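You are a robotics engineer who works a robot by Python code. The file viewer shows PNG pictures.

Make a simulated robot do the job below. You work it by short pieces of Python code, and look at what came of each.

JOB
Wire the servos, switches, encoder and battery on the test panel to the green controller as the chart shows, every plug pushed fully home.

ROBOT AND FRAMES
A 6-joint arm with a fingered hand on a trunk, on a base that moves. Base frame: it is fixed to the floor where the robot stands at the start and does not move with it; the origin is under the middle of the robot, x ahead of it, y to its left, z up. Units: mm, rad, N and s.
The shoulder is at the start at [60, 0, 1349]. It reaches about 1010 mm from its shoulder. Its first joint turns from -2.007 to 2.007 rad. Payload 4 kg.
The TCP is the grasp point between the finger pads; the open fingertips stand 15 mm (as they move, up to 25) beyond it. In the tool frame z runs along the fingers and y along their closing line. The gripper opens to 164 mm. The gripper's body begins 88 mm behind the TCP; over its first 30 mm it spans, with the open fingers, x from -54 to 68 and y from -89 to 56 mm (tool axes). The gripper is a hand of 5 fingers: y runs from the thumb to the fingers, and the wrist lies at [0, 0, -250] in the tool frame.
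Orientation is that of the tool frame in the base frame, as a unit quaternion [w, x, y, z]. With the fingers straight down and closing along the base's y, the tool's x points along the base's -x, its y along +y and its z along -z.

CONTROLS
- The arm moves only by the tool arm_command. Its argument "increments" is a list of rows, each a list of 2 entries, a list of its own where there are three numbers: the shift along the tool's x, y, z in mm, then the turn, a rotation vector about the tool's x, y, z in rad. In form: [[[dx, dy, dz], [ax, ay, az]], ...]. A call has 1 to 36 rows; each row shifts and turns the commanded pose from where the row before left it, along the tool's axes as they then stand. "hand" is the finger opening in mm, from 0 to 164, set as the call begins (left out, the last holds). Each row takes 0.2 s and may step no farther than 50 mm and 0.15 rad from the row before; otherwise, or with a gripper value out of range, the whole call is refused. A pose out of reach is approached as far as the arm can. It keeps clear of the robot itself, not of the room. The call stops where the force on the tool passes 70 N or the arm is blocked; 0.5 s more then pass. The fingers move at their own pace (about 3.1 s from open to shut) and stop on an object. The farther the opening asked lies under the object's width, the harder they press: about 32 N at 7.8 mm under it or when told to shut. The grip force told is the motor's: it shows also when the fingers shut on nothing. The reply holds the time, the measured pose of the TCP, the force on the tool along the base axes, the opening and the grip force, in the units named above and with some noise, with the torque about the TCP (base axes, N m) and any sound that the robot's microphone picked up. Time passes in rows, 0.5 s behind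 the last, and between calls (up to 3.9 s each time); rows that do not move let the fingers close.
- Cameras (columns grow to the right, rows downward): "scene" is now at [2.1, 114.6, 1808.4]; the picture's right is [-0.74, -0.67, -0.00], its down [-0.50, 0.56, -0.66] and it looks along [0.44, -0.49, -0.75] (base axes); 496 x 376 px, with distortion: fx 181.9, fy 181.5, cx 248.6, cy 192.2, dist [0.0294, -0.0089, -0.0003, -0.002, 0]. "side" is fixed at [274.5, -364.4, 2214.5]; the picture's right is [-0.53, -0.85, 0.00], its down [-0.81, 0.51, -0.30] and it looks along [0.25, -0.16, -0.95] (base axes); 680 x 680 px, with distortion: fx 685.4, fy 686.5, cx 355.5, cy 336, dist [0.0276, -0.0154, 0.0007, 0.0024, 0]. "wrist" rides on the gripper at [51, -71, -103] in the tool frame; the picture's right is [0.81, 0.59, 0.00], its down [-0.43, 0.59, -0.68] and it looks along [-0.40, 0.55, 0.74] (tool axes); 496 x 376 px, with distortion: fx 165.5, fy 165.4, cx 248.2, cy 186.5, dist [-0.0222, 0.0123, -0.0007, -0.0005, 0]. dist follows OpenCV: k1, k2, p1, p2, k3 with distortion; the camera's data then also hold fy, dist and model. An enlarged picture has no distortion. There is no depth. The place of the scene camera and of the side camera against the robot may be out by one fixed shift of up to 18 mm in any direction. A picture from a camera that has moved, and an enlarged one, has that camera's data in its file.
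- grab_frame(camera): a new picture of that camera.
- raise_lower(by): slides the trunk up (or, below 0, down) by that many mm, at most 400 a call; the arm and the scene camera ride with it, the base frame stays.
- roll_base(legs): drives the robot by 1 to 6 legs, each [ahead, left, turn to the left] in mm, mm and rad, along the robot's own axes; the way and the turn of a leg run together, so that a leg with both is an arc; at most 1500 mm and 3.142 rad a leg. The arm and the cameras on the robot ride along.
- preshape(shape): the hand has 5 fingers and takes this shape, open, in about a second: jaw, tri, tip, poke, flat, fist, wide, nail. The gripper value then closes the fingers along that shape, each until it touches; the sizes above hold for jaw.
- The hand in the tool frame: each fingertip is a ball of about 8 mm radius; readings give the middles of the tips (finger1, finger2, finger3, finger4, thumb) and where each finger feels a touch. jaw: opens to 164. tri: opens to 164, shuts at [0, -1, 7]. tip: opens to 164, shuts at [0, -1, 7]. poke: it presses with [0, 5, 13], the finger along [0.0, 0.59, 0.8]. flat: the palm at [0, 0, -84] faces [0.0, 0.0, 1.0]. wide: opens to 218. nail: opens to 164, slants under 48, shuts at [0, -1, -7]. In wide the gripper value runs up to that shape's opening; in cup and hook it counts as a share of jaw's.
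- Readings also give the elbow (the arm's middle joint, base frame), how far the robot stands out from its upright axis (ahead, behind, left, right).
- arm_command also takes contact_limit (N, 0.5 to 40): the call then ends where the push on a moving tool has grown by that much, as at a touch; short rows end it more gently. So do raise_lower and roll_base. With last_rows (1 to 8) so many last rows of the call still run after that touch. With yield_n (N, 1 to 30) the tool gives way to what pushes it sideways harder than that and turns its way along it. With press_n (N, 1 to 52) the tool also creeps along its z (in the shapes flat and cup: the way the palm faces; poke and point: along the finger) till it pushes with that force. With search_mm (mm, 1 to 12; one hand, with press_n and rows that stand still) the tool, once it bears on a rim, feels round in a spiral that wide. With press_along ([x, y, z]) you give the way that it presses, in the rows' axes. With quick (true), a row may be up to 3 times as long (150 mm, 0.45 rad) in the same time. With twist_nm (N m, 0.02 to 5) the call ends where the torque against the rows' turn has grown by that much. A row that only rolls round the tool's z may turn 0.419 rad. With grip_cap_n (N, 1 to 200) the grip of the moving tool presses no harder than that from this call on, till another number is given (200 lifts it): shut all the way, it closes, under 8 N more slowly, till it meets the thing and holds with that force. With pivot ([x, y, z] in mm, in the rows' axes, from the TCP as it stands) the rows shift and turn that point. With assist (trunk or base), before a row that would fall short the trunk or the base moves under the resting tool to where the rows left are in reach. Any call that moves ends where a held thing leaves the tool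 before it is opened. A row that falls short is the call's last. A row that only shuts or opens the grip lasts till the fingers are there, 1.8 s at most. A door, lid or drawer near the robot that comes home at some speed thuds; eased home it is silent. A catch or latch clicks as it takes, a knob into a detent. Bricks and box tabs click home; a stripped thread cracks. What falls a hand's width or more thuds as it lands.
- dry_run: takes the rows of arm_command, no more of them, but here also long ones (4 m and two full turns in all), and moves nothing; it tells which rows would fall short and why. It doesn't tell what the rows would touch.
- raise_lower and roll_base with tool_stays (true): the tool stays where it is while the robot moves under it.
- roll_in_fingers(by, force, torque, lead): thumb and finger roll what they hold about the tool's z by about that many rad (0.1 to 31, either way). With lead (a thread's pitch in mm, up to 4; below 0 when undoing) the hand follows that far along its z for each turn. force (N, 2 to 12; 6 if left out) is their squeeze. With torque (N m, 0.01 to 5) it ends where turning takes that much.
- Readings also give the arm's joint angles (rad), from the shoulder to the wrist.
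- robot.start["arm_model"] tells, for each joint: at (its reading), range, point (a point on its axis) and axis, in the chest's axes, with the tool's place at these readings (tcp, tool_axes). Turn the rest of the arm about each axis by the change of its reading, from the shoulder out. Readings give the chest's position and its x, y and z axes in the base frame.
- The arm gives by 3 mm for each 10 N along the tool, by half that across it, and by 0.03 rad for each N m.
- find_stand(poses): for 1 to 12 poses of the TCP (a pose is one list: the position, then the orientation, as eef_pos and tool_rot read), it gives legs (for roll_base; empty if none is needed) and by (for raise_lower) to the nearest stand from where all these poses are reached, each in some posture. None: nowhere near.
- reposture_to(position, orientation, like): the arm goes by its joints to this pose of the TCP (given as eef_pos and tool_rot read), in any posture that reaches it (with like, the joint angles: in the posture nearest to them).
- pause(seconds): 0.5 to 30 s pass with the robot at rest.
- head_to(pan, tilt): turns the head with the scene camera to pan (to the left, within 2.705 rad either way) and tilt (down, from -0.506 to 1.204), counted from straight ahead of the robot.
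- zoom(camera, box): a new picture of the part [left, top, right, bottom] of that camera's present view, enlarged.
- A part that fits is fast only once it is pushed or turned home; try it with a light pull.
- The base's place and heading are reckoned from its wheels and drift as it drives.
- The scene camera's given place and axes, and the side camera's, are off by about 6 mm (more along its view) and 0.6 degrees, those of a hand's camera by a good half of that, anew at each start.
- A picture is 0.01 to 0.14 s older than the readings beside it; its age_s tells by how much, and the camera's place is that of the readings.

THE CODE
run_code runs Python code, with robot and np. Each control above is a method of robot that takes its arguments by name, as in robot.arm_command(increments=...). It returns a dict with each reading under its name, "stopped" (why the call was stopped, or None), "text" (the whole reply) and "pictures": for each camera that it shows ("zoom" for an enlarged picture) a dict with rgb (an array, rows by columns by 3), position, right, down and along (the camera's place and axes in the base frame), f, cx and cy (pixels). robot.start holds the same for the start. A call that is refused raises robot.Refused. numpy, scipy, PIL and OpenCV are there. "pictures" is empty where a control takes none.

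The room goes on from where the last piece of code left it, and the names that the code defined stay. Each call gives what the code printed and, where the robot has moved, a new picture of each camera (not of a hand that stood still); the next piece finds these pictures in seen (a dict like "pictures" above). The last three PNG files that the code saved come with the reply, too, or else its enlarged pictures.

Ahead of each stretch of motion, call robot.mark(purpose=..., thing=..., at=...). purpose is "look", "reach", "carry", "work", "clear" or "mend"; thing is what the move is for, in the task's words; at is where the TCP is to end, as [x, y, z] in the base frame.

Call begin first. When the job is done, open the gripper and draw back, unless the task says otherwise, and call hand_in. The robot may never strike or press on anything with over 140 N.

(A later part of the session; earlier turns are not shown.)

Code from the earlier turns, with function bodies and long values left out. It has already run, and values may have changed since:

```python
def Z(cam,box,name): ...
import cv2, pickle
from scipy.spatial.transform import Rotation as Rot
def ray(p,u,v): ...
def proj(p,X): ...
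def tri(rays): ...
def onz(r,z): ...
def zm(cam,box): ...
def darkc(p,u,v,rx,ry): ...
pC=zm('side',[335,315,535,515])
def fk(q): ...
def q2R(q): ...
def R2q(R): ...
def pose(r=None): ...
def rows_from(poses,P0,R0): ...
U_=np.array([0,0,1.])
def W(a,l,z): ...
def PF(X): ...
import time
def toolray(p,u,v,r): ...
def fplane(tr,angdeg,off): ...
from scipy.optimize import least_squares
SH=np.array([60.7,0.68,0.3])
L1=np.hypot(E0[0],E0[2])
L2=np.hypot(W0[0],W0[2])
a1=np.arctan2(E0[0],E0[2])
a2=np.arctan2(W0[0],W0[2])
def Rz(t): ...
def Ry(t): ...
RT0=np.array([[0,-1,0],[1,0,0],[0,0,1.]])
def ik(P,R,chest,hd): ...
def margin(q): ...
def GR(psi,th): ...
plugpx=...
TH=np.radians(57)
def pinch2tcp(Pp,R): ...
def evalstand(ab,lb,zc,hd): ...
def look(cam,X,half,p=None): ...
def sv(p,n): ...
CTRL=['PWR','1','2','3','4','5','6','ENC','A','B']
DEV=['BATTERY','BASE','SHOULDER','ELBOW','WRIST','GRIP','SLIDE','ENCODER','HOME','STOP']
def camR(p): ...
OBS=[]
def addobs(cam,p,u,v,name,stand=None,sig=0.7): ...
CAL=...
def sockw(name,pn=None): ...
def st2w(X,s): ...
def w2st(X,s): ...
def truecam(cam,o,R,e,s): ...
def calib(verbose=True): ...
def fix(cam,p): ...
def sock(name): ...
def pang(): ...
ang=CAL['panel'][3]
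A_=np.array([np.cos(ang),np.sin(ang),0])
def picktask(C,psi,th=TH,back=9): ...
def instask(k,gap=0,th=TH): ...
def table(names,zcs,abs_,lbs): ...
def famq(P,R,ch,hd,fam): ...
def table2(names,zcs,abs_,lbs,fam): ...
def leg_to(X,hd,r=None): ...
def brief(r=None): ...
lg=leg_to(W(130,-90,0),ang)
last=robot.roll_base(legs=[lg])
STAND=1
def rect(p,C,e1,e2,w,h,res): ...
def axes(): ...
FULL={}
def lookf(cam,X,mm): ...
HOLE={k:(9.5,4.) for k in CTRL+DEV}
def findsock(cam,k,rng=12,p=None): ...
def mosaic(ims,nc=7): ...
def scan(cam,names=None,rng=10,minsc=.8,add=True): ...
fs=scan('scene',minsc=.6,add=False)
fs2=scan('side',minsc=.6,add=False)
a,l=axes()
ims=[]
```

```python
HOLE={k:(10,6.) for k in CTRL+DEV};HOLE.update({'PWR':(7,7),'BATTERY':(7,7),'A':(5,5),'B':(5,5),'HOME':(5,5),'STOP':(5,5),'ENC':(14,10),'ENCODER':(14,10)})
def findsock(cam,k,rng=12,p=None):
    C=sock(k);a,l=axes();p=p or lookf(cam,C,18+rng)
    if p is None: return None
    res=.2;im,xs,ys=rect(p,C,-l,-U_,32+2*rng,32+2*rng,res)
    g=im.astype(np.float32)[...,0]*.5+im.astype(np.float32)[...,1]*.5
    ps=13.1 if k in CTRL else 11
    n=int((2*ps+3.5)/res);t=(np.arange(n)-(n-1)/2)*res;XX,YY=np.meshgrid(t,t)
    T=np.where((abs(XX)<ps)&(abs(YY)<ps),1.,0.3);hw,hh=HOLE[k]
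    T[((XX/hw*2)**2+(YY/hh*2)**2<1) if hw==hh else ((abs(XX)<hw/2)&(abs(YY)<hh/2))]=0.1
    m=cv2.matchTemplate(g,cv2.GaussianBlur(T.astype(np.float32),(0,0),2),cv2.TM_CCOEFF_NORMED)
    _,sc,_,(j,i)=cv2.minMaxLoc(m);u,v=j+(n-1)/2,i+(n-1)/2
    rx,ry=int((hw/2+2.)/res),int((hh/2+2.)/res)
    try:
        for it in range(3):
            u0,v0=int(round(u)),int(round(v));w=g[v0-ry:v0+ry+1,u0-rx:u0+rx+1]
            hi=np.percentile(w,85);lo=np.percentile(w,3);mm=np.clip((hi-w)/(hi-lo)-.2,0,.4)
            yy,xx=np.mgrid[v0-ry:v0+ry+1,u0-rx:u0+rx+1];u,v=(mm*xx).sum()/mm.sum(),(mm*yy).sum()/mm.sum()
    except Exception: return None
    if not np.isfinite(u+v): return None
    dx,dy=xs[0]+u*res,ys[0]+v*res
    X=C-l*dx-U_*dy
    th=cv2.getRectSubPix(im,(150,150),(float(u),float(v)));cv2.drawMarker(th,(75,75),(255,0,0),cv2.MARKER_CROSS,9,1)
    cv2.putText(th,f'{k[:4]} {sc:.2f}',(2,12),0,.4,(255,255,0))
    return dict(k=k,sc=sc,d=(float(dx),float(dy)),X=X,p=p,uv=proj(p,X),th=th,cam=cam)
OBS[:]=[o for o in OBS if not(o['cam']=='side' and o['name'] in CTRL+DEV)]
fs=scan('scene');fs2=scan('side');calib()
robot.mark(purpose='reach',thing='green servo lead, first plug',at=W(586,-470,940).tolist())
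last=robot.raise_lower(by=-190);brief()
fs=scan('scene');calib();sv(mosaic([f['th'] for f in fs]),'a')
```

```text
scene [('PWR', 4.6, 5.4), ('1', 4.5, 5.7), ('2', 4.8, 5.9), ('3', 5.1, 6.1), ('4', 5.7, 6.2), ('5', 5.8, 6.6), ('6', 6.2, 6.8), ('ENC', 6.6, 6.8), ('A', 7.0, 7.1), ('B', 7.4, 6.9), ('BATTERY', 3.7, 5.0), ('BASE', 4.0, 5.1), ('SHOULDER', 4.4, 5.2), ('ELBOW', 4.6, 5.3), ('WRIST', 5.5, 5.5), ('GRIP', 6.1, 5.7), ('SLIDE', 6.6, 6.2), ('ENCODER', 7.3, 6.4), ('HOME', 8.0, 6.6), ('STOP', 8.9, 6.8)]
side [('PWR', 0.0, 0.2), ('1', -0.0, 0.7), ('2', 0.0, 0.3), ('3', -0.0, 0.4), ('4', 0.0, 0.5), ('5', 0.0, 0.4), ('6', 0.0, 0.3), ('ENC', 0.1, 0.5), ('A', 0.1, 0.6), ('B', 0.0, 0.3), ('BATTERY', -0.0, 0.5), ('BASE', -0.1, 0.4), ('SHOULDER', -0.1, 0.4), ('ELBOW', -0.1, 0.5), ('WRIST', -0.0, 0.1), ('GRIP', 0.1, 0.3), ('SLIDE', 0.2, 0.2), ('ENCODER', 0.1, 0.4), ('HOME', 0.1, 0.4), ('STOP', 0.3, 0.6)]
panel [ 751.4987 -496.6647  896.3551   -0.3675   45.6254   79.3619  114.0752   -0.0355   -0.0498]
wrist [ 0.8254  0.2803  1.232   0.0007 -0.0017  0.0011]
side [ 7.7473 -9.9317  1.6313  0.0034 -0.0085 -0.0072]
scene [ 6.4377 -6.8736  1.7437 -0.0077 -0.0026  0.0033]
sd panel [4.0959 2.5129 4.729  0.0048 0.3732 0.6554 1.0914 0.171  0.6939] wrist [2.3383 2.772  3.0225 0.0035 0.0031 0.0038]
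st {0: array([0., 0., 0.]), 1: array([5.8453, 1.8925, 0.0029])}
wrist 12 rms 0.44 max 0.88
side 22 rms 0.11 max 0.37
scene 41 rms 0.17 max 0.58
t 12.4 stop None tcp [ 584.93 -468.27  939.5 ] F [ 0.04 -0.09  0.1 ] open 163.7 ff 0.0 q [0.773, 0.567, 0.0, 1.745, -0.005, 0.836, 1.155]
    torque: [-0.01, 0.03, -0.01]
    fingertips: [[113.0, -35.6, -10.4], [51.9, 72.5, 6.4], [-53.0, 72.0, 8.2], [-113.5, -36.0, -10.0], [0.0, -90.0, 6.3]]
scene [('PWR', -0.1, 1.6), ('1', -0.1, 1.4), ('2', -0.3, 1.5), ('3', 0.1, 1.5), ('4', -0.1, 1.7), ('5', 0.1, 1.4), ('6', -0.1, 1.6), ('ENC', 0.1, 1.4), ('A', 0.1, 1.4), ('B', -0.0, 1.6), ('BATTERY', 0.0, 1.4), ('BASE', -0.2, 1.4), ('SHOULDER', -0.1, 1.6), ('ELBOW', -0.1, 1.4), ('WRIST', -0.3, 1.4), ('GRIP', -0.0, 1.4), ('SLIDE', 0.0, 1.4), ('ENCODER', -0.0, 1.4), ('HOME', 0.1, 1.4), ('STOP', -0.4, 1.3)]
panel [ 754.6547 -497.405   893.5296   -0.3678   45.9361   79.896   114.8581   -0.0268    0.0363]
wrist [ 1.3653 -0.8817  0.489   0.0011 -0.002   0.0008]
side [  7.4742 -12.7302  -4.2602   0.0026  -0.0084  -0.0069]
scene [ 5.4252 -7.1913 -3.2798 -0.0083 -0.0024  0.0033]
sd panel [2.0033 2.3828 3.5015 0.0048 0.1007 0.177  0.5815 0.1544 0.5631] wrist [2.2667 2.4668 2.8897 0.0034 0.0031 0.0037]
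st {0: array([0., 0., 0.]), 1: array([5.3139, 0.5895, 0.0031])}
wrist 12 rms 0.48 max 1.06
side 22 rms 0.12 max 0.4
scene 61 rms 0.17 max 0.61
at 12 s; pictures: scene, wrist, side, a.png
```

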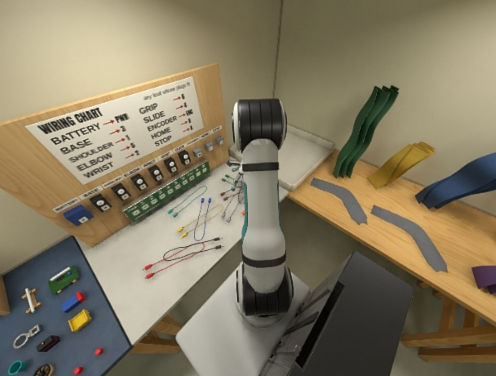

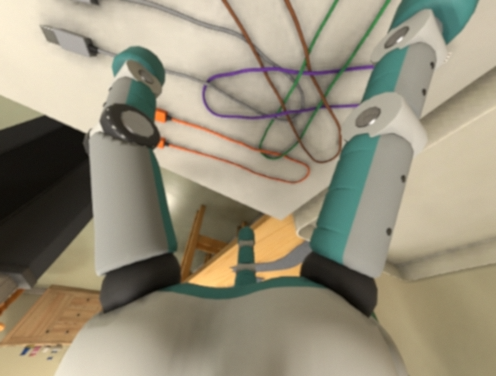

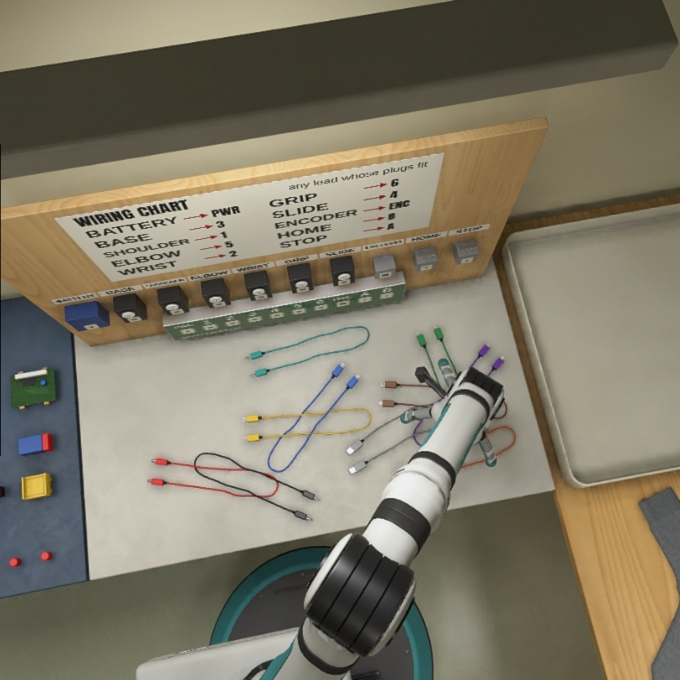

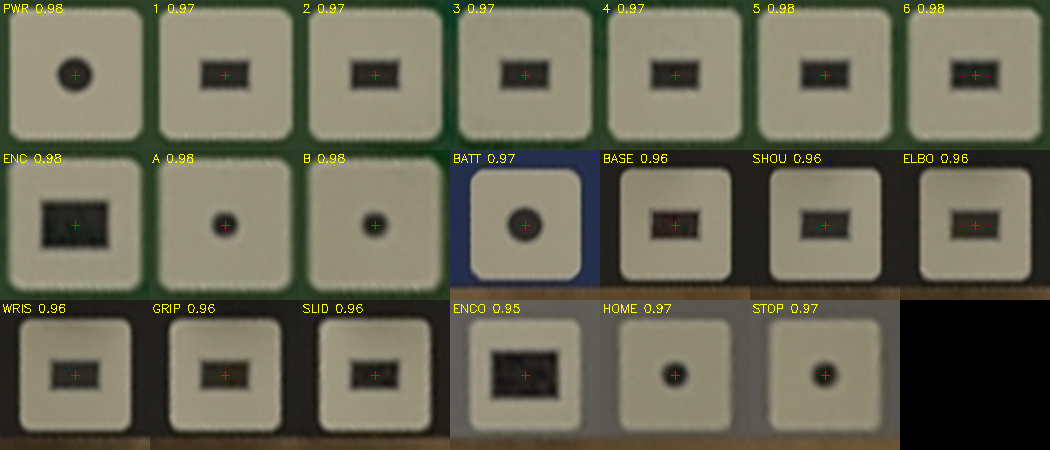

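```python
TZ=818.5
PIN=np.array([0,20.6,7.])
def fk2(q,chest,hd):
    Rb=Rz(hd)@Rz(-q[0]);t1=q[1]+a1;t2=q[1]+q[3]+a2
    el=Rz(hd)@SH+Rb@np.array([L1*np.sin(t1),0,L1*np.cos(t1)]);w=el+Rb@np.array([L2*np.sin(t2),0,L2*np.cos(t2)])
    R=Rb@Ry(q[1]+q[3])@Rz(q[4])@Ry(q[5])@Rz(q[6])@RT0
    return chest+w+250*R[:,2],R,chest+el
def chest(r=None):
    r=r or last;ax=np.array(r['chest axes']);return np.array(r['chest position']),float(np.arctan2(ax[0][1],ax[0][0]))
def handpts(r,idle=True):
    pts=[]
    for i,an in enumerate((-18,54,126,198,270)):
        e=np.array([np.cos(np.radians(an)),np.sin(np.radians(an)),0])
        J=[(119,-10,8),(102,-23,9.5),(77,-48,12),(47,-88,11)] if (idle and i in(0,3)) else [(r,7,8),(r+4,-15,9),(41+.37*r,-43,11.5),(47,-88,11)]
        for j in range(4): pts.append([*(e*J[j][0]+[0,0,J[j][1]]),J[j][2]])
        for j in range(3):
            m=(np.array(J[j])+J[j+1])/2;pts.append([*(e*m[0]+[0,0,m[1]]),m[2]-1])
    for an in range(0,360,30):
        for z_ in (-98,-125): pts.append([46*np.cos(np.radians(an)),46*np.sin(np.radians(an)),z_,10])
    pts+=[[0,0,-170,45],[0,0,-210,45],[0,0,-250,62],[56,-78,-113,19]]
    return np.array(pts)
def clearance(P,R,r=28,idle=True):
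    H=handpts(r,idle);X=P+H[:,:3]@R.T;a,l=axes();O=(sock('PWR')+sock('B'))/2
    c=np.stack([(X-O)@a,(X-O)@l,X[:,2]-O[2]],1)
    def box(lo,hi): return np.linalg.norm(np.maximum(np.maximum(np.array(lo)-c,c-np.array(hi)),0),axis=1)-H[:,3]
    d=[box([0,-241,-33],[40,241,50]),box([33,-430,-80],[60,430,480])]
    for i,k in enumerate(DEV):
        y=-(i-4.5)*80;w=30 if i==0 else 20.5;d.append(box([0,y-w,103],[40,y+w,115+(52 if i<7 else 34)]))
    return float((X[:,2]-H[:,3]).min()-TZ),float(np.min(d))
def bez(Q,s):
    Q=[np.array(x,float) for x in Q]
    while len(Q)>1: Q=[(1-s)*Q[i]+s*Q[i+1] for i in range(len(Q)-1)]
    return Q[0]
def sstep(x): x=np.clip(x,0,1);return x*x*(3-2*x)
def resample(path,vmax=36.,wmax=.125,ramp=3):
    Ps=np.array([p for p,_ in path]);Rs=Rot.from_matrix(np.array([R for _,R in path]))
    dl=np.maximum(np.linalg.norm(np.diff(Ps,axis=0),axis=1)/vmax,(Rs[:-1].inv()*Rs[1:]).magnitude()/wmax)+1e-9
    cum=np.concatenate([[0],np.cumsum(dl)]);n=max(1,int(np.ceil(cum[-1])))
    while True:
        w=np.array([min(1,(i+.6)/ramp,(n-i-.4)/ramp) for i in range(n)])
        if w.sum()>=cum[-1]: break
        n+=1
    t=np.cumsum(w)/w.sum()*cum[-1];t[-1]=cum[-1]
    from scipy.spatial.transform import Slerp
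    Ri=Slerp(cum,Rs)(np.clip(t,0,cum[-1])).as_matrix()
    return [(np.array([np.interp(x,cum,Ps[:,j]) for j in range(3)]),Ri[i]) for i,x in enumerate(t)]
def curq():
    ch,hd=chest();s=ik(*pose(),ch,hd);q=np.array(last['joint angles'])
    return min(s,key=lambda x:np.abs(x-q).sum())
def plan(Pp1,R1,mid,s0=0.,s1=1.,mode='joint',fam=1,r=28,idle=True,**kw):
    "pinch point along a Bezier curve; the turn runs from s0 to s1"
    ch,hd=chest();P0,R0=pose();Pp0=P0+R0@PIN;Q=[Pp0]+list(mid)+[Pp1];N=80;path=[];qs=[]
    w=Rot.from_matrix(R1@R0.T).as_rotvec()
    if mode=='joint':
        qa=curq()
        ia,ib=int(round(s0*N)),int(round(s1*N))
        if ia>0: qa=min(ik(bez(Q,ia/N)-R0@PIN,R0,ch,hd),key=lambda x:np.abs(x-qa).sum())
        qb=famq(bez(Q,ib/N)-R1@PIN,R1,ch,hd,fam)
    q=curq()
    for i in range(N+1):
        s=i/N;Pp=bez(Q,s);u=np.clip((s-s0)/(s1-s0),0,1)
        if mode=='joint' and ia<i<ib:
            u=(i-ia)/(ib-ia);u=.6*u+.4*sstep(u)
            q=q.copy();q[4:]=qa[4:]+(qb[4:]-qa[4:])*u
            def f(x):
                qq=q.copy();qq[[0,1,3]]=x;P,R,_=fk2(qq,ch,hd);return P+R@PIN-Pp
            q[[0,1,3]]=least_squares(f,q[[0,1,3]]).x;P,R,_=fk2(q,ch,hd)
        else:
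            if mode=='joint': R=R0 if i<=ia else R1
            elif mode=='head':
                z0,z1=R0[:,0],R1[:,0];dp=kw.get('dpsi',np.arctan2(np.cross(z0,z1)[2],z0@z1))
                w2=Rot.from_matrix(R1@(Rz(dp)@R0).T).as_rotvec();u=.6*u+.4*sstep(u)
                R=Rz(dp*u)@Rot.from_rotvec(Rz(-dp)@w2*u).as_matrix()@R0
            else: R=Rot.from_rotvec(w*u).as_matrix()@R0
            P=Pp-R@PIN;s_=ik(P,R,ch,hd)
            if not s_: raise Exception(f'out of reach at {s}')
            q=min(s_,key=lambda x:np.abs(x-q).sum())
        path.append((P,R));qs.append(q.copy())
    qs=np.array(qs);cl=np.array([clearance(P,R,r,idle) for P,R in path])
    ps=resample(path,**{k:v for k,v in kw.items() if k in('vmax','wmax','ramp')})
    pit=[np.degrees(np.arcsin((R@np.array([0,-np.cos(TH),np.sin(TH)]))[2])) for _,R in path]
    print(f'plan: {len(ps)} rows, margin {min(margin(q) for q in qs):.2f} (end {margin(qs[-1]):.2f}), max dq {np.abs(np.diff(qs,axis=0)).max():.2f}, table {cl[:,0].min():.1f} (mid {cl[8:-8,0].min():.1f}), panel {cl[:,1].min():.1f}, pitch {min(pit):.0f}..{max(pit):.0f}, q end {qs[-1]}')
    return ps
def run(ps,**kw):
    global last
    rows=rows_from(ps,*pose())
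    for i in range(0,len(rows),36):
        last=robot.arm_command(increments=rows[i:i+36],**kw)
        if last['stopped']: break
    brief();return last
def dry(ps):
    t=robot.dry_run(increments=rows_from(ps,*pose())[:36])['text'].split('\nfingertips')[0];print(t);return t.startswith('every row')
def pinch():
    P,R=pose();return P+R@PIN
def hvec(psi): return np.array([np.cos(psi),np.sin(psi),0])
def sideplug(k):
    p,n_,b_=plugpx[k];p=fix('side',p)
    N=onz(ray(p,*n_),TZ+6);B=onz(ray(p,*b_),TZ+6);d=N-B
    return (N+B)/2,np.arctan2(d[1],d[0])
C,psi=sideplug('green1');print(PF(C),np.degrees(psi-ang))
G=C-9*hvec(psi);G[2]=TZ+8.5
R1=GR(psi,TH);T=G+40*U_
ps=plan(T,R1,[pinch()+[0,0,40]+60*A_,T+70*U_-30*A_],r=40)
if dry(ps):
    robot.mark(purpose='reach',thing='green servo lead, first plug',at=ps[-1][0].tolist())
    run(ps,hand=40)
```

```text
[ 789.93 -463.68  824.5 ] 8.952619615228462
plan: 15 rows, margin 0.58 (end 0.64), max dq 0.03, table 30.6 (mid 49.8), panel 59.4, pitch -57..-0, q end [0.82 0.93 0.   1.63 1.7  0.77 0.72]
every row is in reach
t 15.8 stop None tcp [ 786.76 -464.05  888.5 ] F [0.02 0.22 0.2 ] open 40.1 ff 0.1 q [0.819, 0.925, 0.0, 1.63, 1.705, 0.778, 0.712]
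    torque: [0.01, 0.01, -0.01]
    fingertips: [[108.9, -35.6, -7.0], [15.6, 22.7, 7.1], [-16.2, 22.8, 7.2], [-108.7, -35.6, -6.6], [0.0, -28.0, 6.0]]
at 16 s; pictures: scene, wrist, side
```

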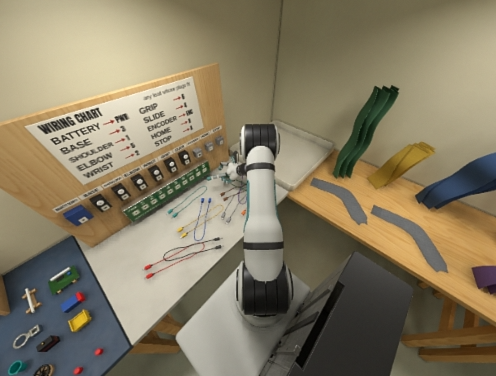

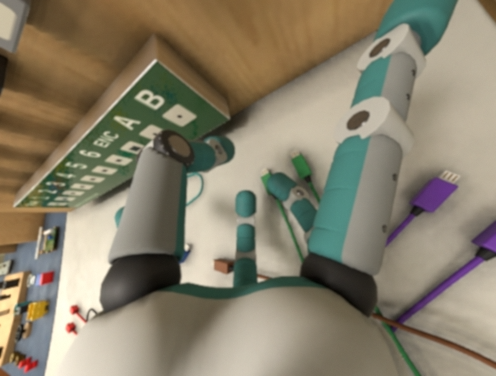

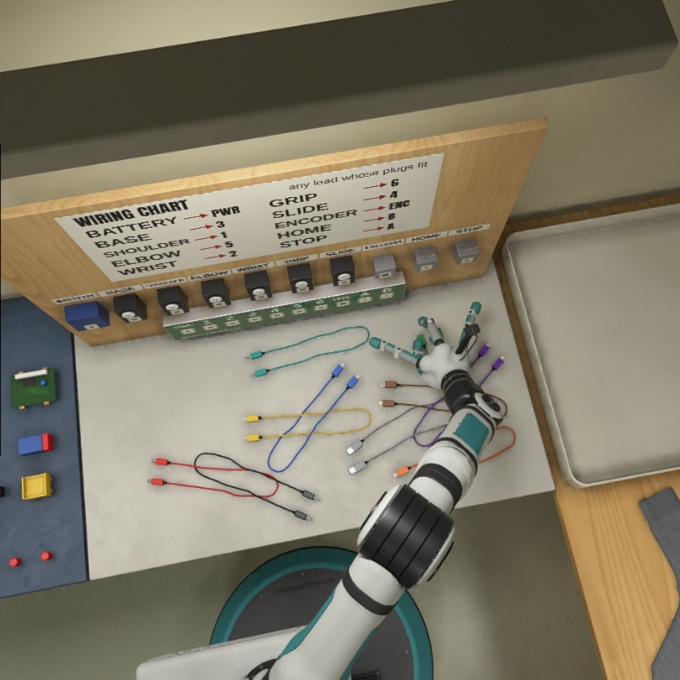

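```python
fs=scan('wrist',rng=8,minsc=.85);calib();sv(mosaic([f['th'] for f in fs]),'a')
z1=fix('wrist',zm('wrist',[200,115,340,221]));sv(z1,'b')
z2=fix('side',zm('side',[365,290,505,430]));sv(z2,'c')
```

```text
wrist [('4', 9.1, -4.2), ('5', 7.7, -4.2), ('6', 6.0, -4.2), ('B', 0.6, -4.0)]
panel [ 757.7113 -497.0072  895.8648   -0.3654   45.9829   79.964   115.1558   -0.0775   -0.231 ]
wrist [ 3.7838 -0.3415 -3.6141  0.0001 -0.0023 -0.0025]
side [  6.5134 -13.5525  -7.0683   0.0043  -0.0089  -0.0091]
scene [ 5.6978 -9.3394 -4.8296 -0.0077 -0.0043  0.0018]
sd panel [0.8588 0.8769 1.1177 0.0024 0.0892 0.1597 0.5542 0.1528 0.5435] wrist [1.1365 0.7434 1.4114 0.0033 0.0016 0.0019]
st {0: array([0., 0., 0.]), 1: array([6.1666, 1.0139, 0.0029])}
wrist 16 rms 0.38 max 0.72
side 22 rms 0.15 max 0.53
scene 61 rms 0.19 max 0.87
at 16 s; pictures: a.png, b.png, c.png
```

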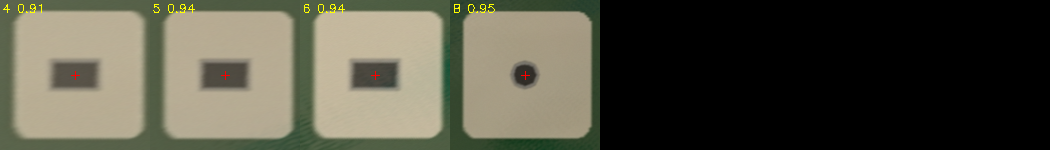

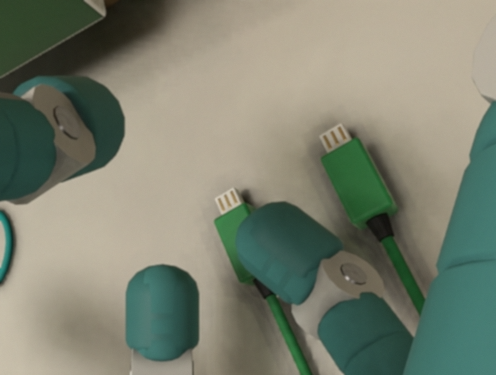

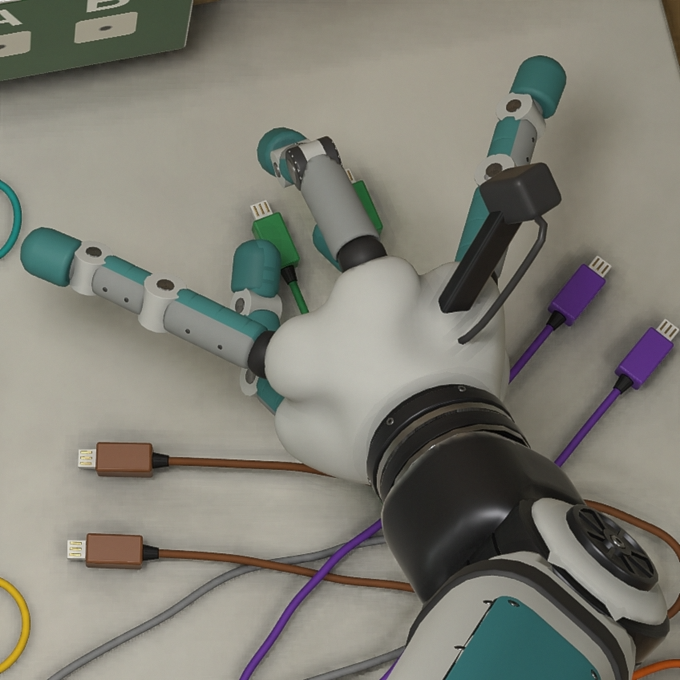

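```python
from scipy.ndimage import map_coordinates, gaussian_filter
from scipy.spatial import ConvexHull
# plug frame: origin at the body's middle, x toward the nose, z up.  dims: L,W,H,rho, nose l,w,h,rho
DIM={'servo':np.array([24,14,12,1.,8,9,4.5,.3]),'jack':np.array([24,12,12,2.5,14,3.5,3.5,1.74]),'barrel':np.array([24,13,13,2.5,9.5,5.5,5.5,2.7]),'usb':np.array([24,16,12,1.,13,12.5,8.5,.5])}
SG=np.array([[i,j,k] for i in(-1,1) for j in(-1,1) for k in(-1,1)],float)
def prims(d):
    L,Wd,H,rho,nl,nw,nh,nr=d
    return [(np.zeros(3),np.maximum(np.array([L,Wd,H])/2-rho,.01),rho),(np.array([L/2+nl/2-2,0,0]),np.maximum(np.array([nl+4,nw,nh])/2-nr,.01),nr)]
def fingercaps(r=None):
    r=r or last;P,R=pose(r);caps=[]
    for i,t in enumerate(np.array(r['fingertips'])):
        rr=np.hypot(t[0],t[1]);e=np.array([t[0],t[1],0])/max(rr,1e-6)
        an=np.radians((-18,54,126,198,270)[i]);e=np.array([np.cos(an),np.sin(an),0])
        if rr>100: J=[t,e*100+[0,0,-22],e*77+[0,0,-48],e*47+[0,0,-88]]
        else: J=[t,e*(rr+7)+[0,0,-15],e*(43+.37*rr)+[0,0,-44],e*47+[0,0,-88]]
        for j in range(3): caps.append((P+R@J[j],P+R@J[j+1],10.8))
    return caps
def occluded(o,X,caps):
    occ=np.zeros(len(X),bool);D=X-o;dist=np.linalg.norm(D,axis=1);D=D/dist[:,None]
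    for A,B,rad in caps:
        for t in np.linspace(0,1,9):
            c=A+(B-A)*t-o;s=D@c;occ|=(np.linalg.norm(np.cross(D,c),axis=1)<rad)&(s<dist+6)&(s>0)
    return occ
def silh(p,C,R,d,step=.8,caps=()):
    "silhouette samples: primitive, sign vector along the inner box, normal"
    out=[];hulls=[];PR=prims(d)
    for c,h,rho in PR:
        uv=proj(p,C+(c+SG*h)@R.T);hv=ConvexHull(uv,qhull_options='QJ').vertices;hulls.append((uv,hv,rho*p['f']/((C-p['position'])@p['along'])))
    for m,(c,h,rho) in enumerate(PR):
        uv,hv,rp=hulls[m];cen=uv.mean(0);segs=[]
        for i,j in zip(hv,np.roll(hv,-1)):
            ln=np.linalg.norm((SG[i]-SG[j])*h);e=uv[j]-uv[i]
            if ln<.9 or np.linalg.norm(e)<2: continue
            n=np.array([e[1],-e[0]])/np.linalg.norm(e)
            if rho>1.5 and m==1: 
                if n@(uv[i]-cen)<-1e-9 and False: n=-n
            elif n@(uv[i]-cen)<0: n=-n
            k=max(1,int(ln/step))
            for t in (np.arange(k)+.5)/k: segs.append((SG[i]*(1-t)+SG[j]*t,n))
        if m==1 and rho>1.5:
            e=proj(p,C+R@(c+[h[0],0,0]))-proj(p,C+R@c);e/=np.linalg.norm(e)
            segs+=[(np.array([1.,0,0]),e)]*4
        for sg,n in segs:
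            X=C+R@(c+sg*h)
            if m==1 and (c+sg*h)[0]<d[0]/2+.8: continue
            q=proj(p,X)+n*rp;uo,ho,ro=hulls[1-m]
            if cv2.pointPolygonTest(uo[ho].astype(np.float32),(float(q[0]),float(q[1])),True)>-ro-1.5: continue
            if m==0 and sg[0]<-.99 and abs((sg*h)[1])<4: continue
            out.append((m,sg,n,X))
    if caps and out:
        oc=occluded(p['position'],np.array([x[3] for x in out]),caps);out=[x for x,o_ in zip(out,oc) if not o_]
    return out
def silpts(p,C,R,d,S):
    PR=prims(d);X=np.array([C+R@(PR[m][0]+sg*PR[m][1]) for m,sg,n,_ in S]);N=np.array([n for _,_,n,_ in S])
    rho=np.array([PR[m][2] for m,_,_,_ in S]);dep=(X-p['position'])@p['along']
    return np.atleast_2d(proj(p,X))+N*(rho*p['f']/dep)[:,None],N,p['f']/dep
def edges(p,uv,N,rng):
    if 'sm' not in p:
        im=p['rgb'].astype(np.float32)+12;lg=np.log(im);lum=lg.mean(2,keepdims=True)
        p['sm']=gaussian_filter(np.concatenate([(lg-lum)*2.5,lum],2),(0.8,0.8,0))
    t=np.linspace(-rng,rng,int(rng*4)+1);Q=uv[:,None,:]+t[None,:,None]*N[:,None,:]
    v=np.stack([map_coordinates(p['sm'][...,c],[Q[...,1],Q[...,0]],order=1,mode='nearest') for c in range(4)],2)
    g=np.linalg.norm(np.gradient(v,t,axis=1),axis=2);gw=g*np.exp(-.5*(t/rng)**2)
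    i=np.clip(gw.argmax(1),1,len(t)-2);k=np.arange(len(i));a_,b_,c_=g[k,i-1],g[k,i],g[k,i+1]
    off=t[i]+np.clip(.5*(a_-c_)/np.minimum(a_-2*b_+c_,-1e-9),-1,1)*(t[1]-t[0])
    return uv+off[:,None]*N,b_
def fitplug(views,model,x0,sd,rngs=(2.5,1.6,1.,.7),mean=None):
    "model(x)->(C,R,dims); views: (picture, finger capsules, weight); sd: prior spread"
    x=np.array(x0,float);mean=np.array(x0 if mean is None else mean,float)
    for rg in rngs:
        D=[]
        for p,caps,wt in views:
            C,R,d=model(x);S=silh(p,C,R,d,caps=caps)
            if len(S)<3: continue
            uv,N,sc=silpts(p,C,R,d,S);E,g=edges(p,uv,N,max(2.,rg*sc.mean()));D.append((p,S,E,wt*np.clip(g/np.median(g),0,1)))
        def res(x,raw=False):
            C,R,d=model(x);o=[]
            for p,S,E,w in D:
                uv,N,sc=silpts(p,C,R,d,S);e=((uv-E)*N).sum(1)/sc;o.append(e if raw else e*w/.25)
            return o if raw else np.concatenate(o+[(x-mean)/np.array(sd)])
        s=least_squares(res,x,loss='cauchy',f_scale=1.5,x_scale=np.array(sd));x=s.x
    return x,[(len(e),round(float(np.median(np.abs(e))),2)) for e in res(x,True)],np.sqrt(np.diag(np.linalg.pinv(s.jac.T@s.jac)))
def overlay(p,C,R,d,caps=(),size=None,extra=()):
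    k=2;im=cv2.resize(p['rgb'],None,fx=k,fy=k,interpolation=cv2.INTER_CUBIC);S=silh(p,C,R,d,caps=caps)
    if S:
        for u,v in silpts(p,C,R,d,S)[0]: cv2.circle(im,(int(round((u+.5)*k-.5)),int(round((v+.5)*k-.5))),1,(255,0,255),-1)
    for X in extra:
        u,v=proj(p,X);cv2.drawMarker(im,(int(round((u+.5)*k-.5)),int(round((v+.5)*k-.5))),(255,0,0),cv2.MARKER_CROSS,12,1)
    u,v=proj(p,C+R[:,0]*5);sz=int((size or 64)*p['f']/((C-p['position'])@p['along'])*k)
    return cv2.resize(cv2.getRectSubPix(im,(sz,sz),(float(u*k),float(v*k))),(480,480),interpolation=cv2.INTER_AREA if sz>480 else cv2.INTER_CUBIC)
def w2s(X): return w2st(X,CAL['st'][STAND])
def sideplug(k):
    p,n_,b_=plugpx[k];p=fix('side',p)
    N=onz(ray(p,*n_),TZ+6);B=onz(ray(p,*b_),TZ+6);d=N-B
    return (N+B)/2,np.arctan2(d[1],d[0])
caps=fingercaps();ims=[]
for k in ('green2','purp1'):
    C,psi=sideplug(k)
    V=[(lookf('wrist',C,30),caps,1.),(fix('side',pC),(),.6)]
    m=lambda x:(x[:3],Rz(x[3]),np.array([x[4],x[5],x[6],1.,x[7],x[8],x[9],.3]))
    x,e,sd=fitplug(V,m,[*C,psi,24,14,12,8,9,4.5],[4,4,6,.1,1,1,2,1,1,1],rngs=(4,2.5,1.6,1,.7));print(k,PF(x[:3]),x[3:],e,sd)
    ims+=[overlay(p,*m(x),c) for p,c,_ in V]
sv(mosaic(ims,2),'a')
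print('thumb mid',fplane(toolray(fix('wrist',FULL[('wrist',last['clock'])]),174,148,last),270,9),'dist',fplane(toolray(z1,65,121,last),270,8),'f2 dist',fplane(toolray(z1,352,273,last),54,8))
```

```text
green2 [ 799.33 -501.86  828.57] [-0.2  23.42 12.16 12.94  8.06  4.9   2.76] [(106, 0.12), (101, 0.11)] [0.1  0.04 0.22 0.   0.19 0.08 0.58 0.53 0.3  2.51]
purp1 [ 745.57 -587.92  826.83] [-1.24 23.87 12.9   4.96  6.27  4.59  3.26] [(89, 0.08), (79, 0.09)] [0.04 0.12 0.26 0.   0.2  0.11 0.62 0.35 0.35 1.56]
thumb mid (np.float64(59.9), np.float64(-43.0)) dist (np.float64(38.0), np.float64(-11.9)) f2 dist (np.float64(45.0), np.float64(-8.4))
at 16 s; pictures: a.png
```

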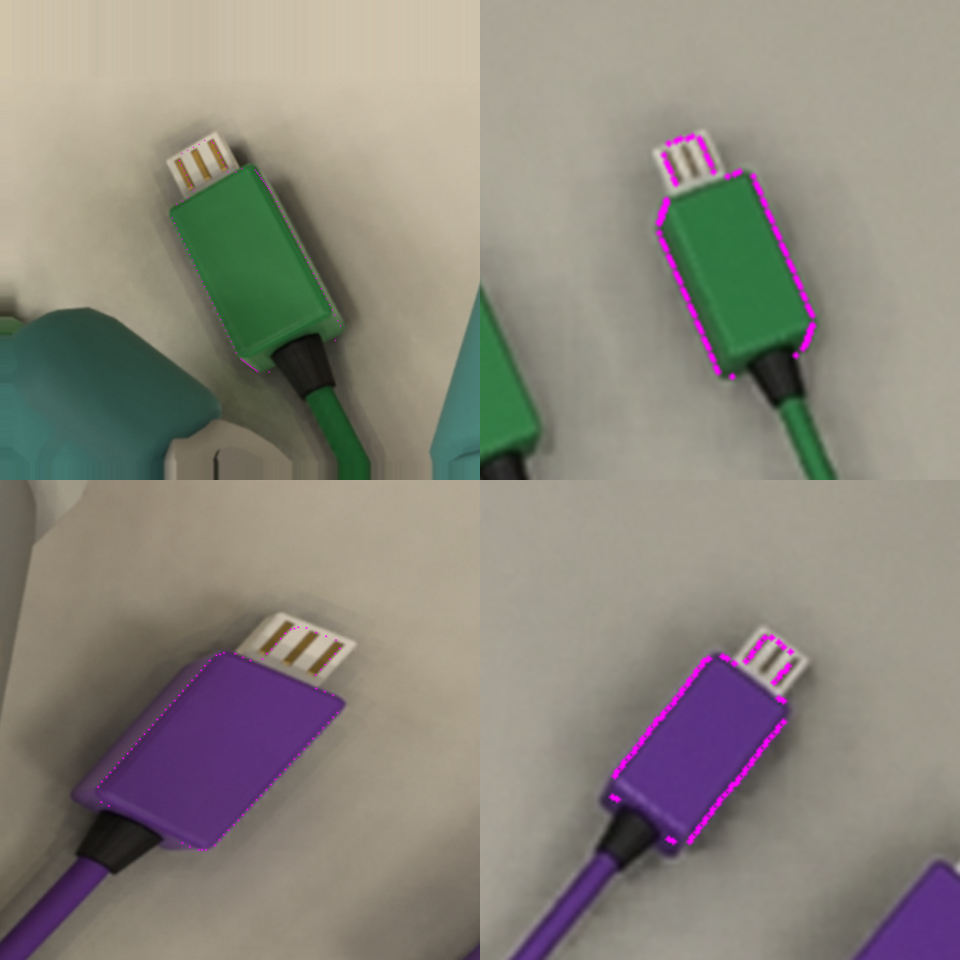

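```python
def cbox(c,h,ch):
    V=[]
    for s in SG:
        for ax in range(3):
            v=s*(np.array(h)-ch);v[ax]=s[ax]*h[ax];V.append(np.array(c)+v)
    return np.array(V)
def rev(prof,n=14):
    t=np.arange(n)*2*np.pi/n;return np.array([[x,r_*np.cos(u),r_*np.sin(u)] for x,r_ in prof for u in t])
MC={}
def mesh(kind,d):
    key=(kind,tuple(np.round(d,4)))
    if key in MC: return MC[key]
    L,Wd,H,ch,nl,nw,nh,ex=d[:8]
    if kind in('servo','usb'): nose=cbox([L/2+nl/2-.5,0,0],[nl/2+.5,nw/2,nh/2],.15)
    else: nose=rev([(L/2-.5,nw/2),(L/2+nl-ex,nw/2),(L/2+nl,nw/2*.45)])
    if kind=='usb': nose=np.array([[x,y*(nw/2-e),z*(nh/2-e)] for x,e in((L/2-.5,0),(L/2+nl-ex,0),(L/2+nl,ex*.8)) for y in(-1,1) for z in(-1,1)])
    parts=[nose,cbox([0,0,0],[L/2,Wd/2,H/2],ch),rev([(-L/2+.5,3.5),(-L/2-7,2.3)])];out=[]
    for V in parts:
        h=ConvexHull(V);out.append((V,h.simplices,h.equations))
    strips=[]
    if kind=='servo':
        x0,x1,pt,sw=(d[8:12] if len(d)>8 else STRIP)
        strips=[np.array([[L/2+x0,y-sw/2,nh/2],[L/2+x1,y-sw/2,nh/2],[L/2+x1,y+sw/2,nh/2],[L/2+x0,y+sw/2,nh/2]]) for y in(-pt,0,pt)]
    if len(MC)>200: MC.clear()
    MC[key]=(out,strips);return MC[key]
STRIP=(1.8,7.,2.54,1.)
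def roiview(p,C,R,size=52,ppm=4.):
    "resample the picture around the plug to about ppm pixels a mm"
    X=C+R[:,0]*3;u,v=proj(p,X);sc=p['f']/((X-p['position'])@p['along'])
    ex=max(np.abs(proj(p,X+size/2*e)-[u,v]).max() for e in (R[:,0],-R[:,0]))+8*sc
    n=int(size*ppm);k=n/(2*ex);M=np.array([[k,0,(n-1)/2-k*u],[0,k,(n-1)/2-k*v]])
    src=cv2.GaussianBlur(p['rgb'],(0,0),.45/k) if k<.8 else p['rgb']
    q={kk:p[kk] for kk in('position','right','down','along')};q.update(f=p['f']*k,cx=k*p['cx']+M[0,2],cy=k*p['cy']+M[1,2],rgb=cv2.warpAffine(src,M,(n,n),flags=cv2.INTER_CUBIC),ok=cv2.warpAffine(np.ones(p['rgb'].shape[:2],np.float32),M,(n,n))>.99,k=k,ppm=sc*k)
    return q
def render(q,kind,C,R,d,ss=3):
    n=q['rgb'].shape[0];parts,strips=mesh(kind,d);oc=R.T@(q['position']-C)
    lab=np.zeros((n*ss,n*ss),np.uint8);lut=np.zeros((256,14),np.float32);lut[0,13]=1;li=1
    order=[0,1,2] if oc[0]<-d[0]/2 else ([2,1,0] if oc[0]>d[0]/2 else [0,2,1])
    def px(V): return np.round(((proj(q,C+V@R.T)+.5)*ss-.5)*16).astype(np.int32)
    for m in order:
        V,F,E=parts[m];uv=px(V)
        for f_,e in zip(F,E):
            if e[:3]@oc+e[3]>0:
                cv2.fillConvexPoly(lab,uv[f_],li,8,4);lut[li,4*m]=1;lut[li,4*m+1:4*m+4]=e[:3];li=min(li+1,254)
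        if m==0 and oc[2]>3:
            lut[255,12]=1
            for S in strips: cv2.fillConvexPoly(lab,px(S),255,8,4)
    return lab,lut
def basis(q,kind,C,R,d,sig,ss=3):
    lab,lut=render(q,kind,C,R,d,ss);n=q['rgb'].shape[0]
    B=cv2.resize(lut[lab],(n,n),interpolation=cv2.INTER_AREA);return cv2.GaussianBlur(B,(0,0),sig)
def fingercaps(r=None):
    r=r or last;P,R=pose(r);caps=[]
    for i,t in enumerate(np.array(r['fingertips'])):
        rr=np.hypot(t[0],t[1]);an=np.radians((-18,54,126,198,270)[i]);e=np.array([np.cos(an),np.sin(an),0])
        if rr>100: J=[t,e*98+[0,0,-22],e*76+[0,0,-48],e*47+[0,0,-88]]
        else: J=[t,e*(rr+11)+[0,0,-12],e*(53+.23*rr)+[0,0,-44],e*47+[0,0,-88]]
        for j in range(3): caps.append((P+R@J[j],P+R@J[j+1],10.6+.6*j))
    return caps
def occmask(q,C,caps):
    n=q['rgb'].shape[0];m=np.zeros((n,n),bool)
    if not caps: return m
    vv,uu=np.mgrid[0:n,0:n];D=q['right']*((uu.ravel()-q['cx'])/q['f'])[:,None]+q['down']*((vv.ravel()-q['cy'])/q['f'])[:,None]+q['along']
    D/=np.linalg.norm(D,axis=1)[:,None]
    return occluded(q['position'],q['position']+D*(np.linalg.norm(C-q['position'])+30),caps).reshape(n,n)
def pfit(kind,views,model,x0,sd,sigs=(1.2,.7,.4,.25),mean=None,its=4,band=1.3):
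    x=np.array(x0,float);sd=np.array(sd,float);mean=x.copy() if mean is None else np.array(mean,float)
    C,R,d=model(x);Qs=[]
    for p,caps,wt in views:
        q=roiview(p,C,R);q['ok']&=~occmask(q,C,caps);Qs.append((q,wt))
    # steps that move the plug by about 0.2 mm
    def mv(x2):
        C2,R2,d2=model(x2);return np.linalg.norm(C2-C)+15*np.linalg.norm(R2-R)/1.41+np.abs(d2-d).sum()/1.5
    st=np.array([.2*1e-3*sd[i]/max(mv(x+1e-3*sd[i]*np.eye(len(x))[i]),1e-9) for i in range(len(x))]);st=np.minimum(st,sd)
    for sg in sigs:
        for it in range(its):
            Hs=np.diag(1/sd**2);g=-(x-mean)/sd**2;info=[]
            for q,wt in Qs:
                s0=max(.6*q['k'],.6);s=max(sg*q['ppm'],s0+.15);ok=q['ok'].astype(np.float32)
                I=q['rgb'].astype(np.float32);lg=np.log(I+15);lum=lg.mean(2,keepdims=True);I=(lg-lum)*2+lum*.6
                sb=np.sqrt(s*s-s0*s0);I=cv2.GaussianBlur(I*ok[...,None],(0,0),sb)/np.maximum(cv2.GaussianBlur(ok,(0,0),sb),1e-3)[...,None]
                B=basis(q,kind,*model(x),s);fg=1-B[...,13]
                dist=cv2.distanceTransform((fg<.5).astype(np.uint8),cv2.DIST_L2,3)
                M=(dist<(band+1.5*sg)*q['ppm'])&(cv2.GaussianBlur(ok,(0,0),s)>.85)
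                if M.sum()<50: info.append(None);continue
                vv,uu=np.nonzero(M);u_=(uu-uu.mean())/60;v_=(vv-vv.mean())/60
                def des(B):
                    b=B[M];bg=b[:,13];return np.column_stack([b,bg*u_,bg*v_,bg*u_*u_,bg*v_*v_,bg*u_*v_,b[:,4]*u_,b[:,4]*v_])
                A=des(B);y=I[M];w=np.ones(len(y));reg=np.diag([.01,1,1,1]*3+[.05,.001,.05,.05,.3,.3,.3,3,3])*.5
                for k in range(3):
                    Ai=np.linalg.inv((A.T*w)@A+reg);co=Ai@((A.T*w)@y);e=y-A@co;en=np.linalg.norm(e,axis=1);sc=max(np.median(en)*2.5,.05);w=1/(1+(en/sc)**2)**.5
                J=[]
                for i in range(len(x)):
                    dx=st[i]*np.eye(len(x))[i]*max(1,sg/.5);j=(des(basis(q,kind,*model(x+dx),s))-A)@co/dx[i]
                    J.append((j-A@(Ai@((A.T*w)@j))).ravel())
                J=np.array(J);ww=np.repeat(w,3)*wt/(sc**2*4*np.pi*s*s)
                Hs=Hs+(J*ww)@J.T;g=g+(J*ww)@e.ravel();info.append((int(M.sum()),round(float(np.sqrt(np.mean(en**2))),3)))
            dx=np.linalg.solve(Hs,g);m_=np.abs(dx/st).max()*.2
            x=x+dx*min(1,2.5*sg/max(m_,1e-9))
            if m_<.04: break
    return x,info,np.sqrt(np.diag(np.linalg.inv(Hs))),[q for q,_ in Qs]
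def pover(q,kind,C,R,d,extra=(),n=520):
    n0=q['rgb'].shape[0];k=n/n0;q2=dict(q);q2.update(rgb=cv2.resize(q['rgb'],(n,n),interpolation=cv2.INTER_CUBIC),f=q['f']*k,cx=(q['cx']+.5)*k-.5,cy=(q['cy']+.5)*k-.5)
    lab,lut=render(q2,kind,C,R,d,1);b=lut[lab];im=q2['rgb'].copy();ok=cv2.resize(q['ok'].astype(np.uint8),(n,n))>0
    idm=(b[...,0]+2*b[...,4]+3*b[...,8]+4*b[...,12]+5*(b[...,7]>.95)).astype(np.uint8)
    e=(idm!=np.roll(idm,1,0))|(idm!=np.roll(idm,1,1));im[e&ok]=(255,0,255);im[e&~ok]=(im[e&~ok]*.5+np.array([0,0,127])).astype(np.uint8)
    for X in extra:
        u,v=proj(q2,X);cv2.drawMarker(im,(int(round(u)),int(round(v))),(255,0,0),cv2.MARKER_CROSS,14,1)
    return im
caps=fingercaps();ims=[];t0=time.time()
for k in ('green2','purp1'):
    C,psi=sideplug(k);C[2]=827
    V=[(lookf('wrist',C,30),caps,1.),(fix('side',pC),(),.6)]
    m=lambda x:(x[:3],Rz(x[3]),np.array([x[4],x[5],x[6],.6,x[7],x[8],x[9],0,x[10],x[11],x[12],x[13]]))
    x,e,sd,Qs=pfit('servo',V,m,[*C,psi,24,14,11,8,9,4.5,1.8,7,2.54,1],[4,4,6,.1,1,1,2,1,1,1,.5,.5,.3,.2]);print(k,PF(x[:3]),x[3:],e,sd,time.time()-t0)
    ims+=[pover(q,'servo',*m(x)) for q in Qs]
sv(mosaic(ims,2),'a')
```

```text
green2 [ 799.72 -501.91  828.11] [-0.2  24.39 12.88  9.72  7.61  7.89  4.35  1.62  6.4   2.45  0.75] [(7008, 0.154), (6843, 0.152)] [0.05 0.03 0.17 0.   0.08 0.07 0.36 0.35 0.39 0.38 0.15 0.14 0.04 0.08] 9.59382963180542
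purp1 [ 745.43 -587.08  824.33] [-1.25 24.54 12.98 12.74  8.41  7.83  3.66  2.39  7.09  2.54  0.66] [(10880, 0.135), (9243, 0.179)] [0.01 0.02 0.07 0.   0.04 0.03 0.15 0.22 0.15 0.12 0.06 0.05 0.01 0.04] 20.01924228668213
at 16 s; pictures: a.png
```

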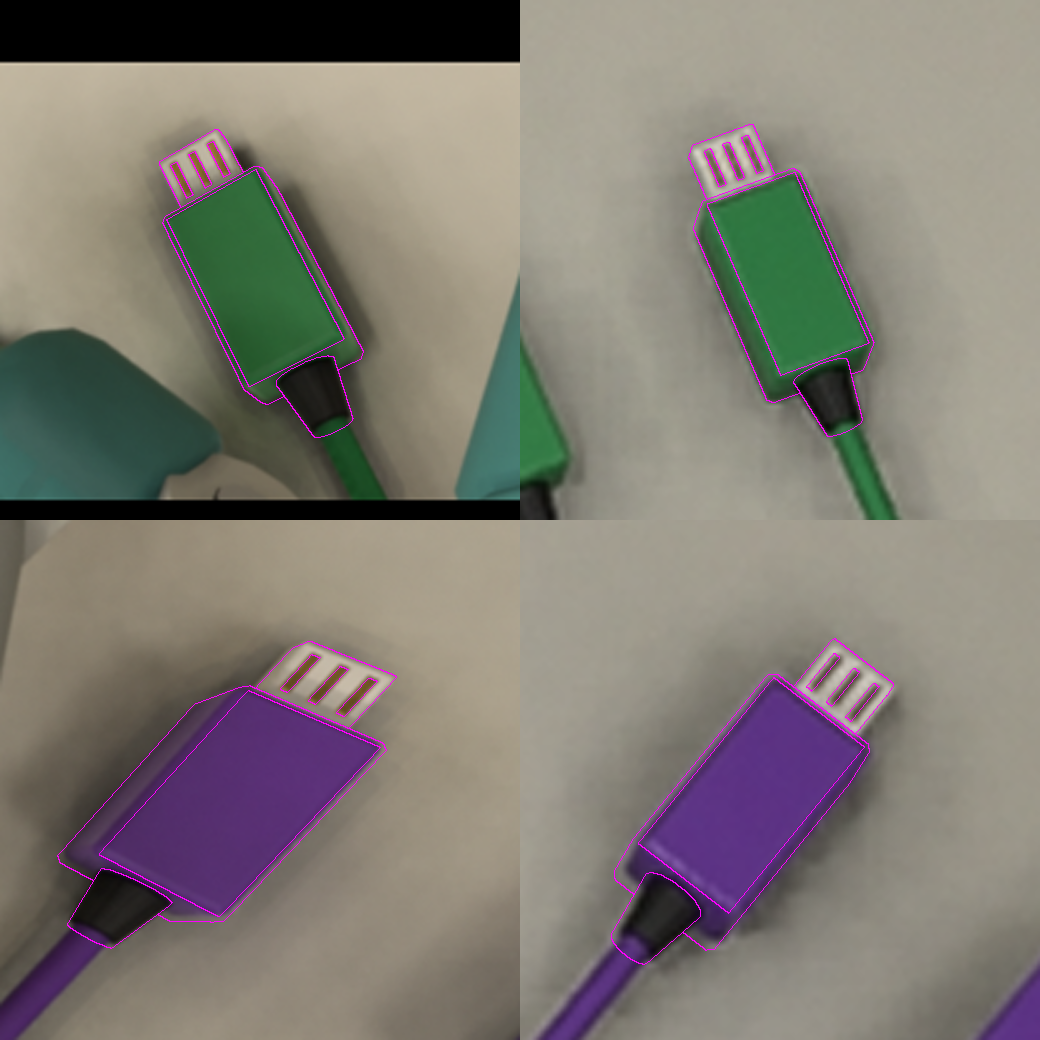

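```python
ims=[]
for k,kind,d0 in (('yel2','servo',[24,13,10,.6,8,8,4,0]),('teal2','jack',[22,11,11,1.4,14,3.5,3.5,1.5]),('red2','barrel',[22,12,12,1.4,9.5,5.5,5.5,1.]),('grey2','usb',[24,16,11,.6,13,12,8,1.5])):
    C,psi=sideplug(k);C=w2s(C);C[2]=827
    ps_=fix('side',plugpx[k][0]);C=onz((ps_['position'],sideplug(k)[0]-ps_['position']),827)
    V=[(lookf('scene',C,30),(),.6),(lookf('side',C,30),(),1.)]
    m=lambda x:(x[:3],Rz(x[3]),np.array([x[4],x[5],x[6],d0[3],x[7],x[8],x[8] if kind in('jack','barrel') else d0[6],d0[7]]))
    x,e,sd,Qs=pfit(kind,V,m,[*C,psi,d0[0],d0[1],d0[2],d0[4],d0[5]],[4,4,6,.1,2,2,2,2,1]);print(k,PF(x[:3]),x[3:],e,sd)
    ims+=[pover(q,kind,*m(x),n=380) for q in Qs]
sv(mosaic(ims,4),'a')
sv(np.hstack([cv2.resize(lookf('wrist',sideplug('purp1')[0],20)['rgb'],None,fx=1.4,fy=1.4,interpolation=cv2.INTER_CUBIC),cv2.resize(lookf('wrist',sideplug('brown1')[0],20)['rgb'],None,fx=1.4,fy=1.4,interpolation=cv2.INTER_CUBIC)]),'b')
```

```text
yel2 [652.9  -80.54 826.04] [ 1.11 24.88 13.58 10.79  7.56  9.07] [(8000, 0.276), (6346, 0.284)] [0.04 0.03 0.1  0.   0.05 0.04 0.18 0.3  0.2 ]
teal2 [ 786.94 -116.24  824.8 ] [ 1.3  23.95  9.67 12.65 13.22  2.21] [(7704, 0.25), (5303, 0.282)] [0.06 0.04 0.18 0.   0.08 0.09 0.28 0.55 0.21]
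red2 [601.75 120.48 825.42] [ 0.9  24.22 11.18 10.53  9.19  3.86] [(5726, 0.312), (5171, 0.356)] [0.03 0.02 0.1  0.   0.06 0.04 0.2  0.27 0.18]
grey2 [ 556.01 -283.48  826.41] [ 1.54 24.27 14.46 11.87 11.99 10.55] [(10263, 0.104), (8560, 0.073)] [0.01 0.02 0.09 0.   0.04 0.05 0.28 0.05 0.04]
at 16 s; pictures: a.png, b.png
```

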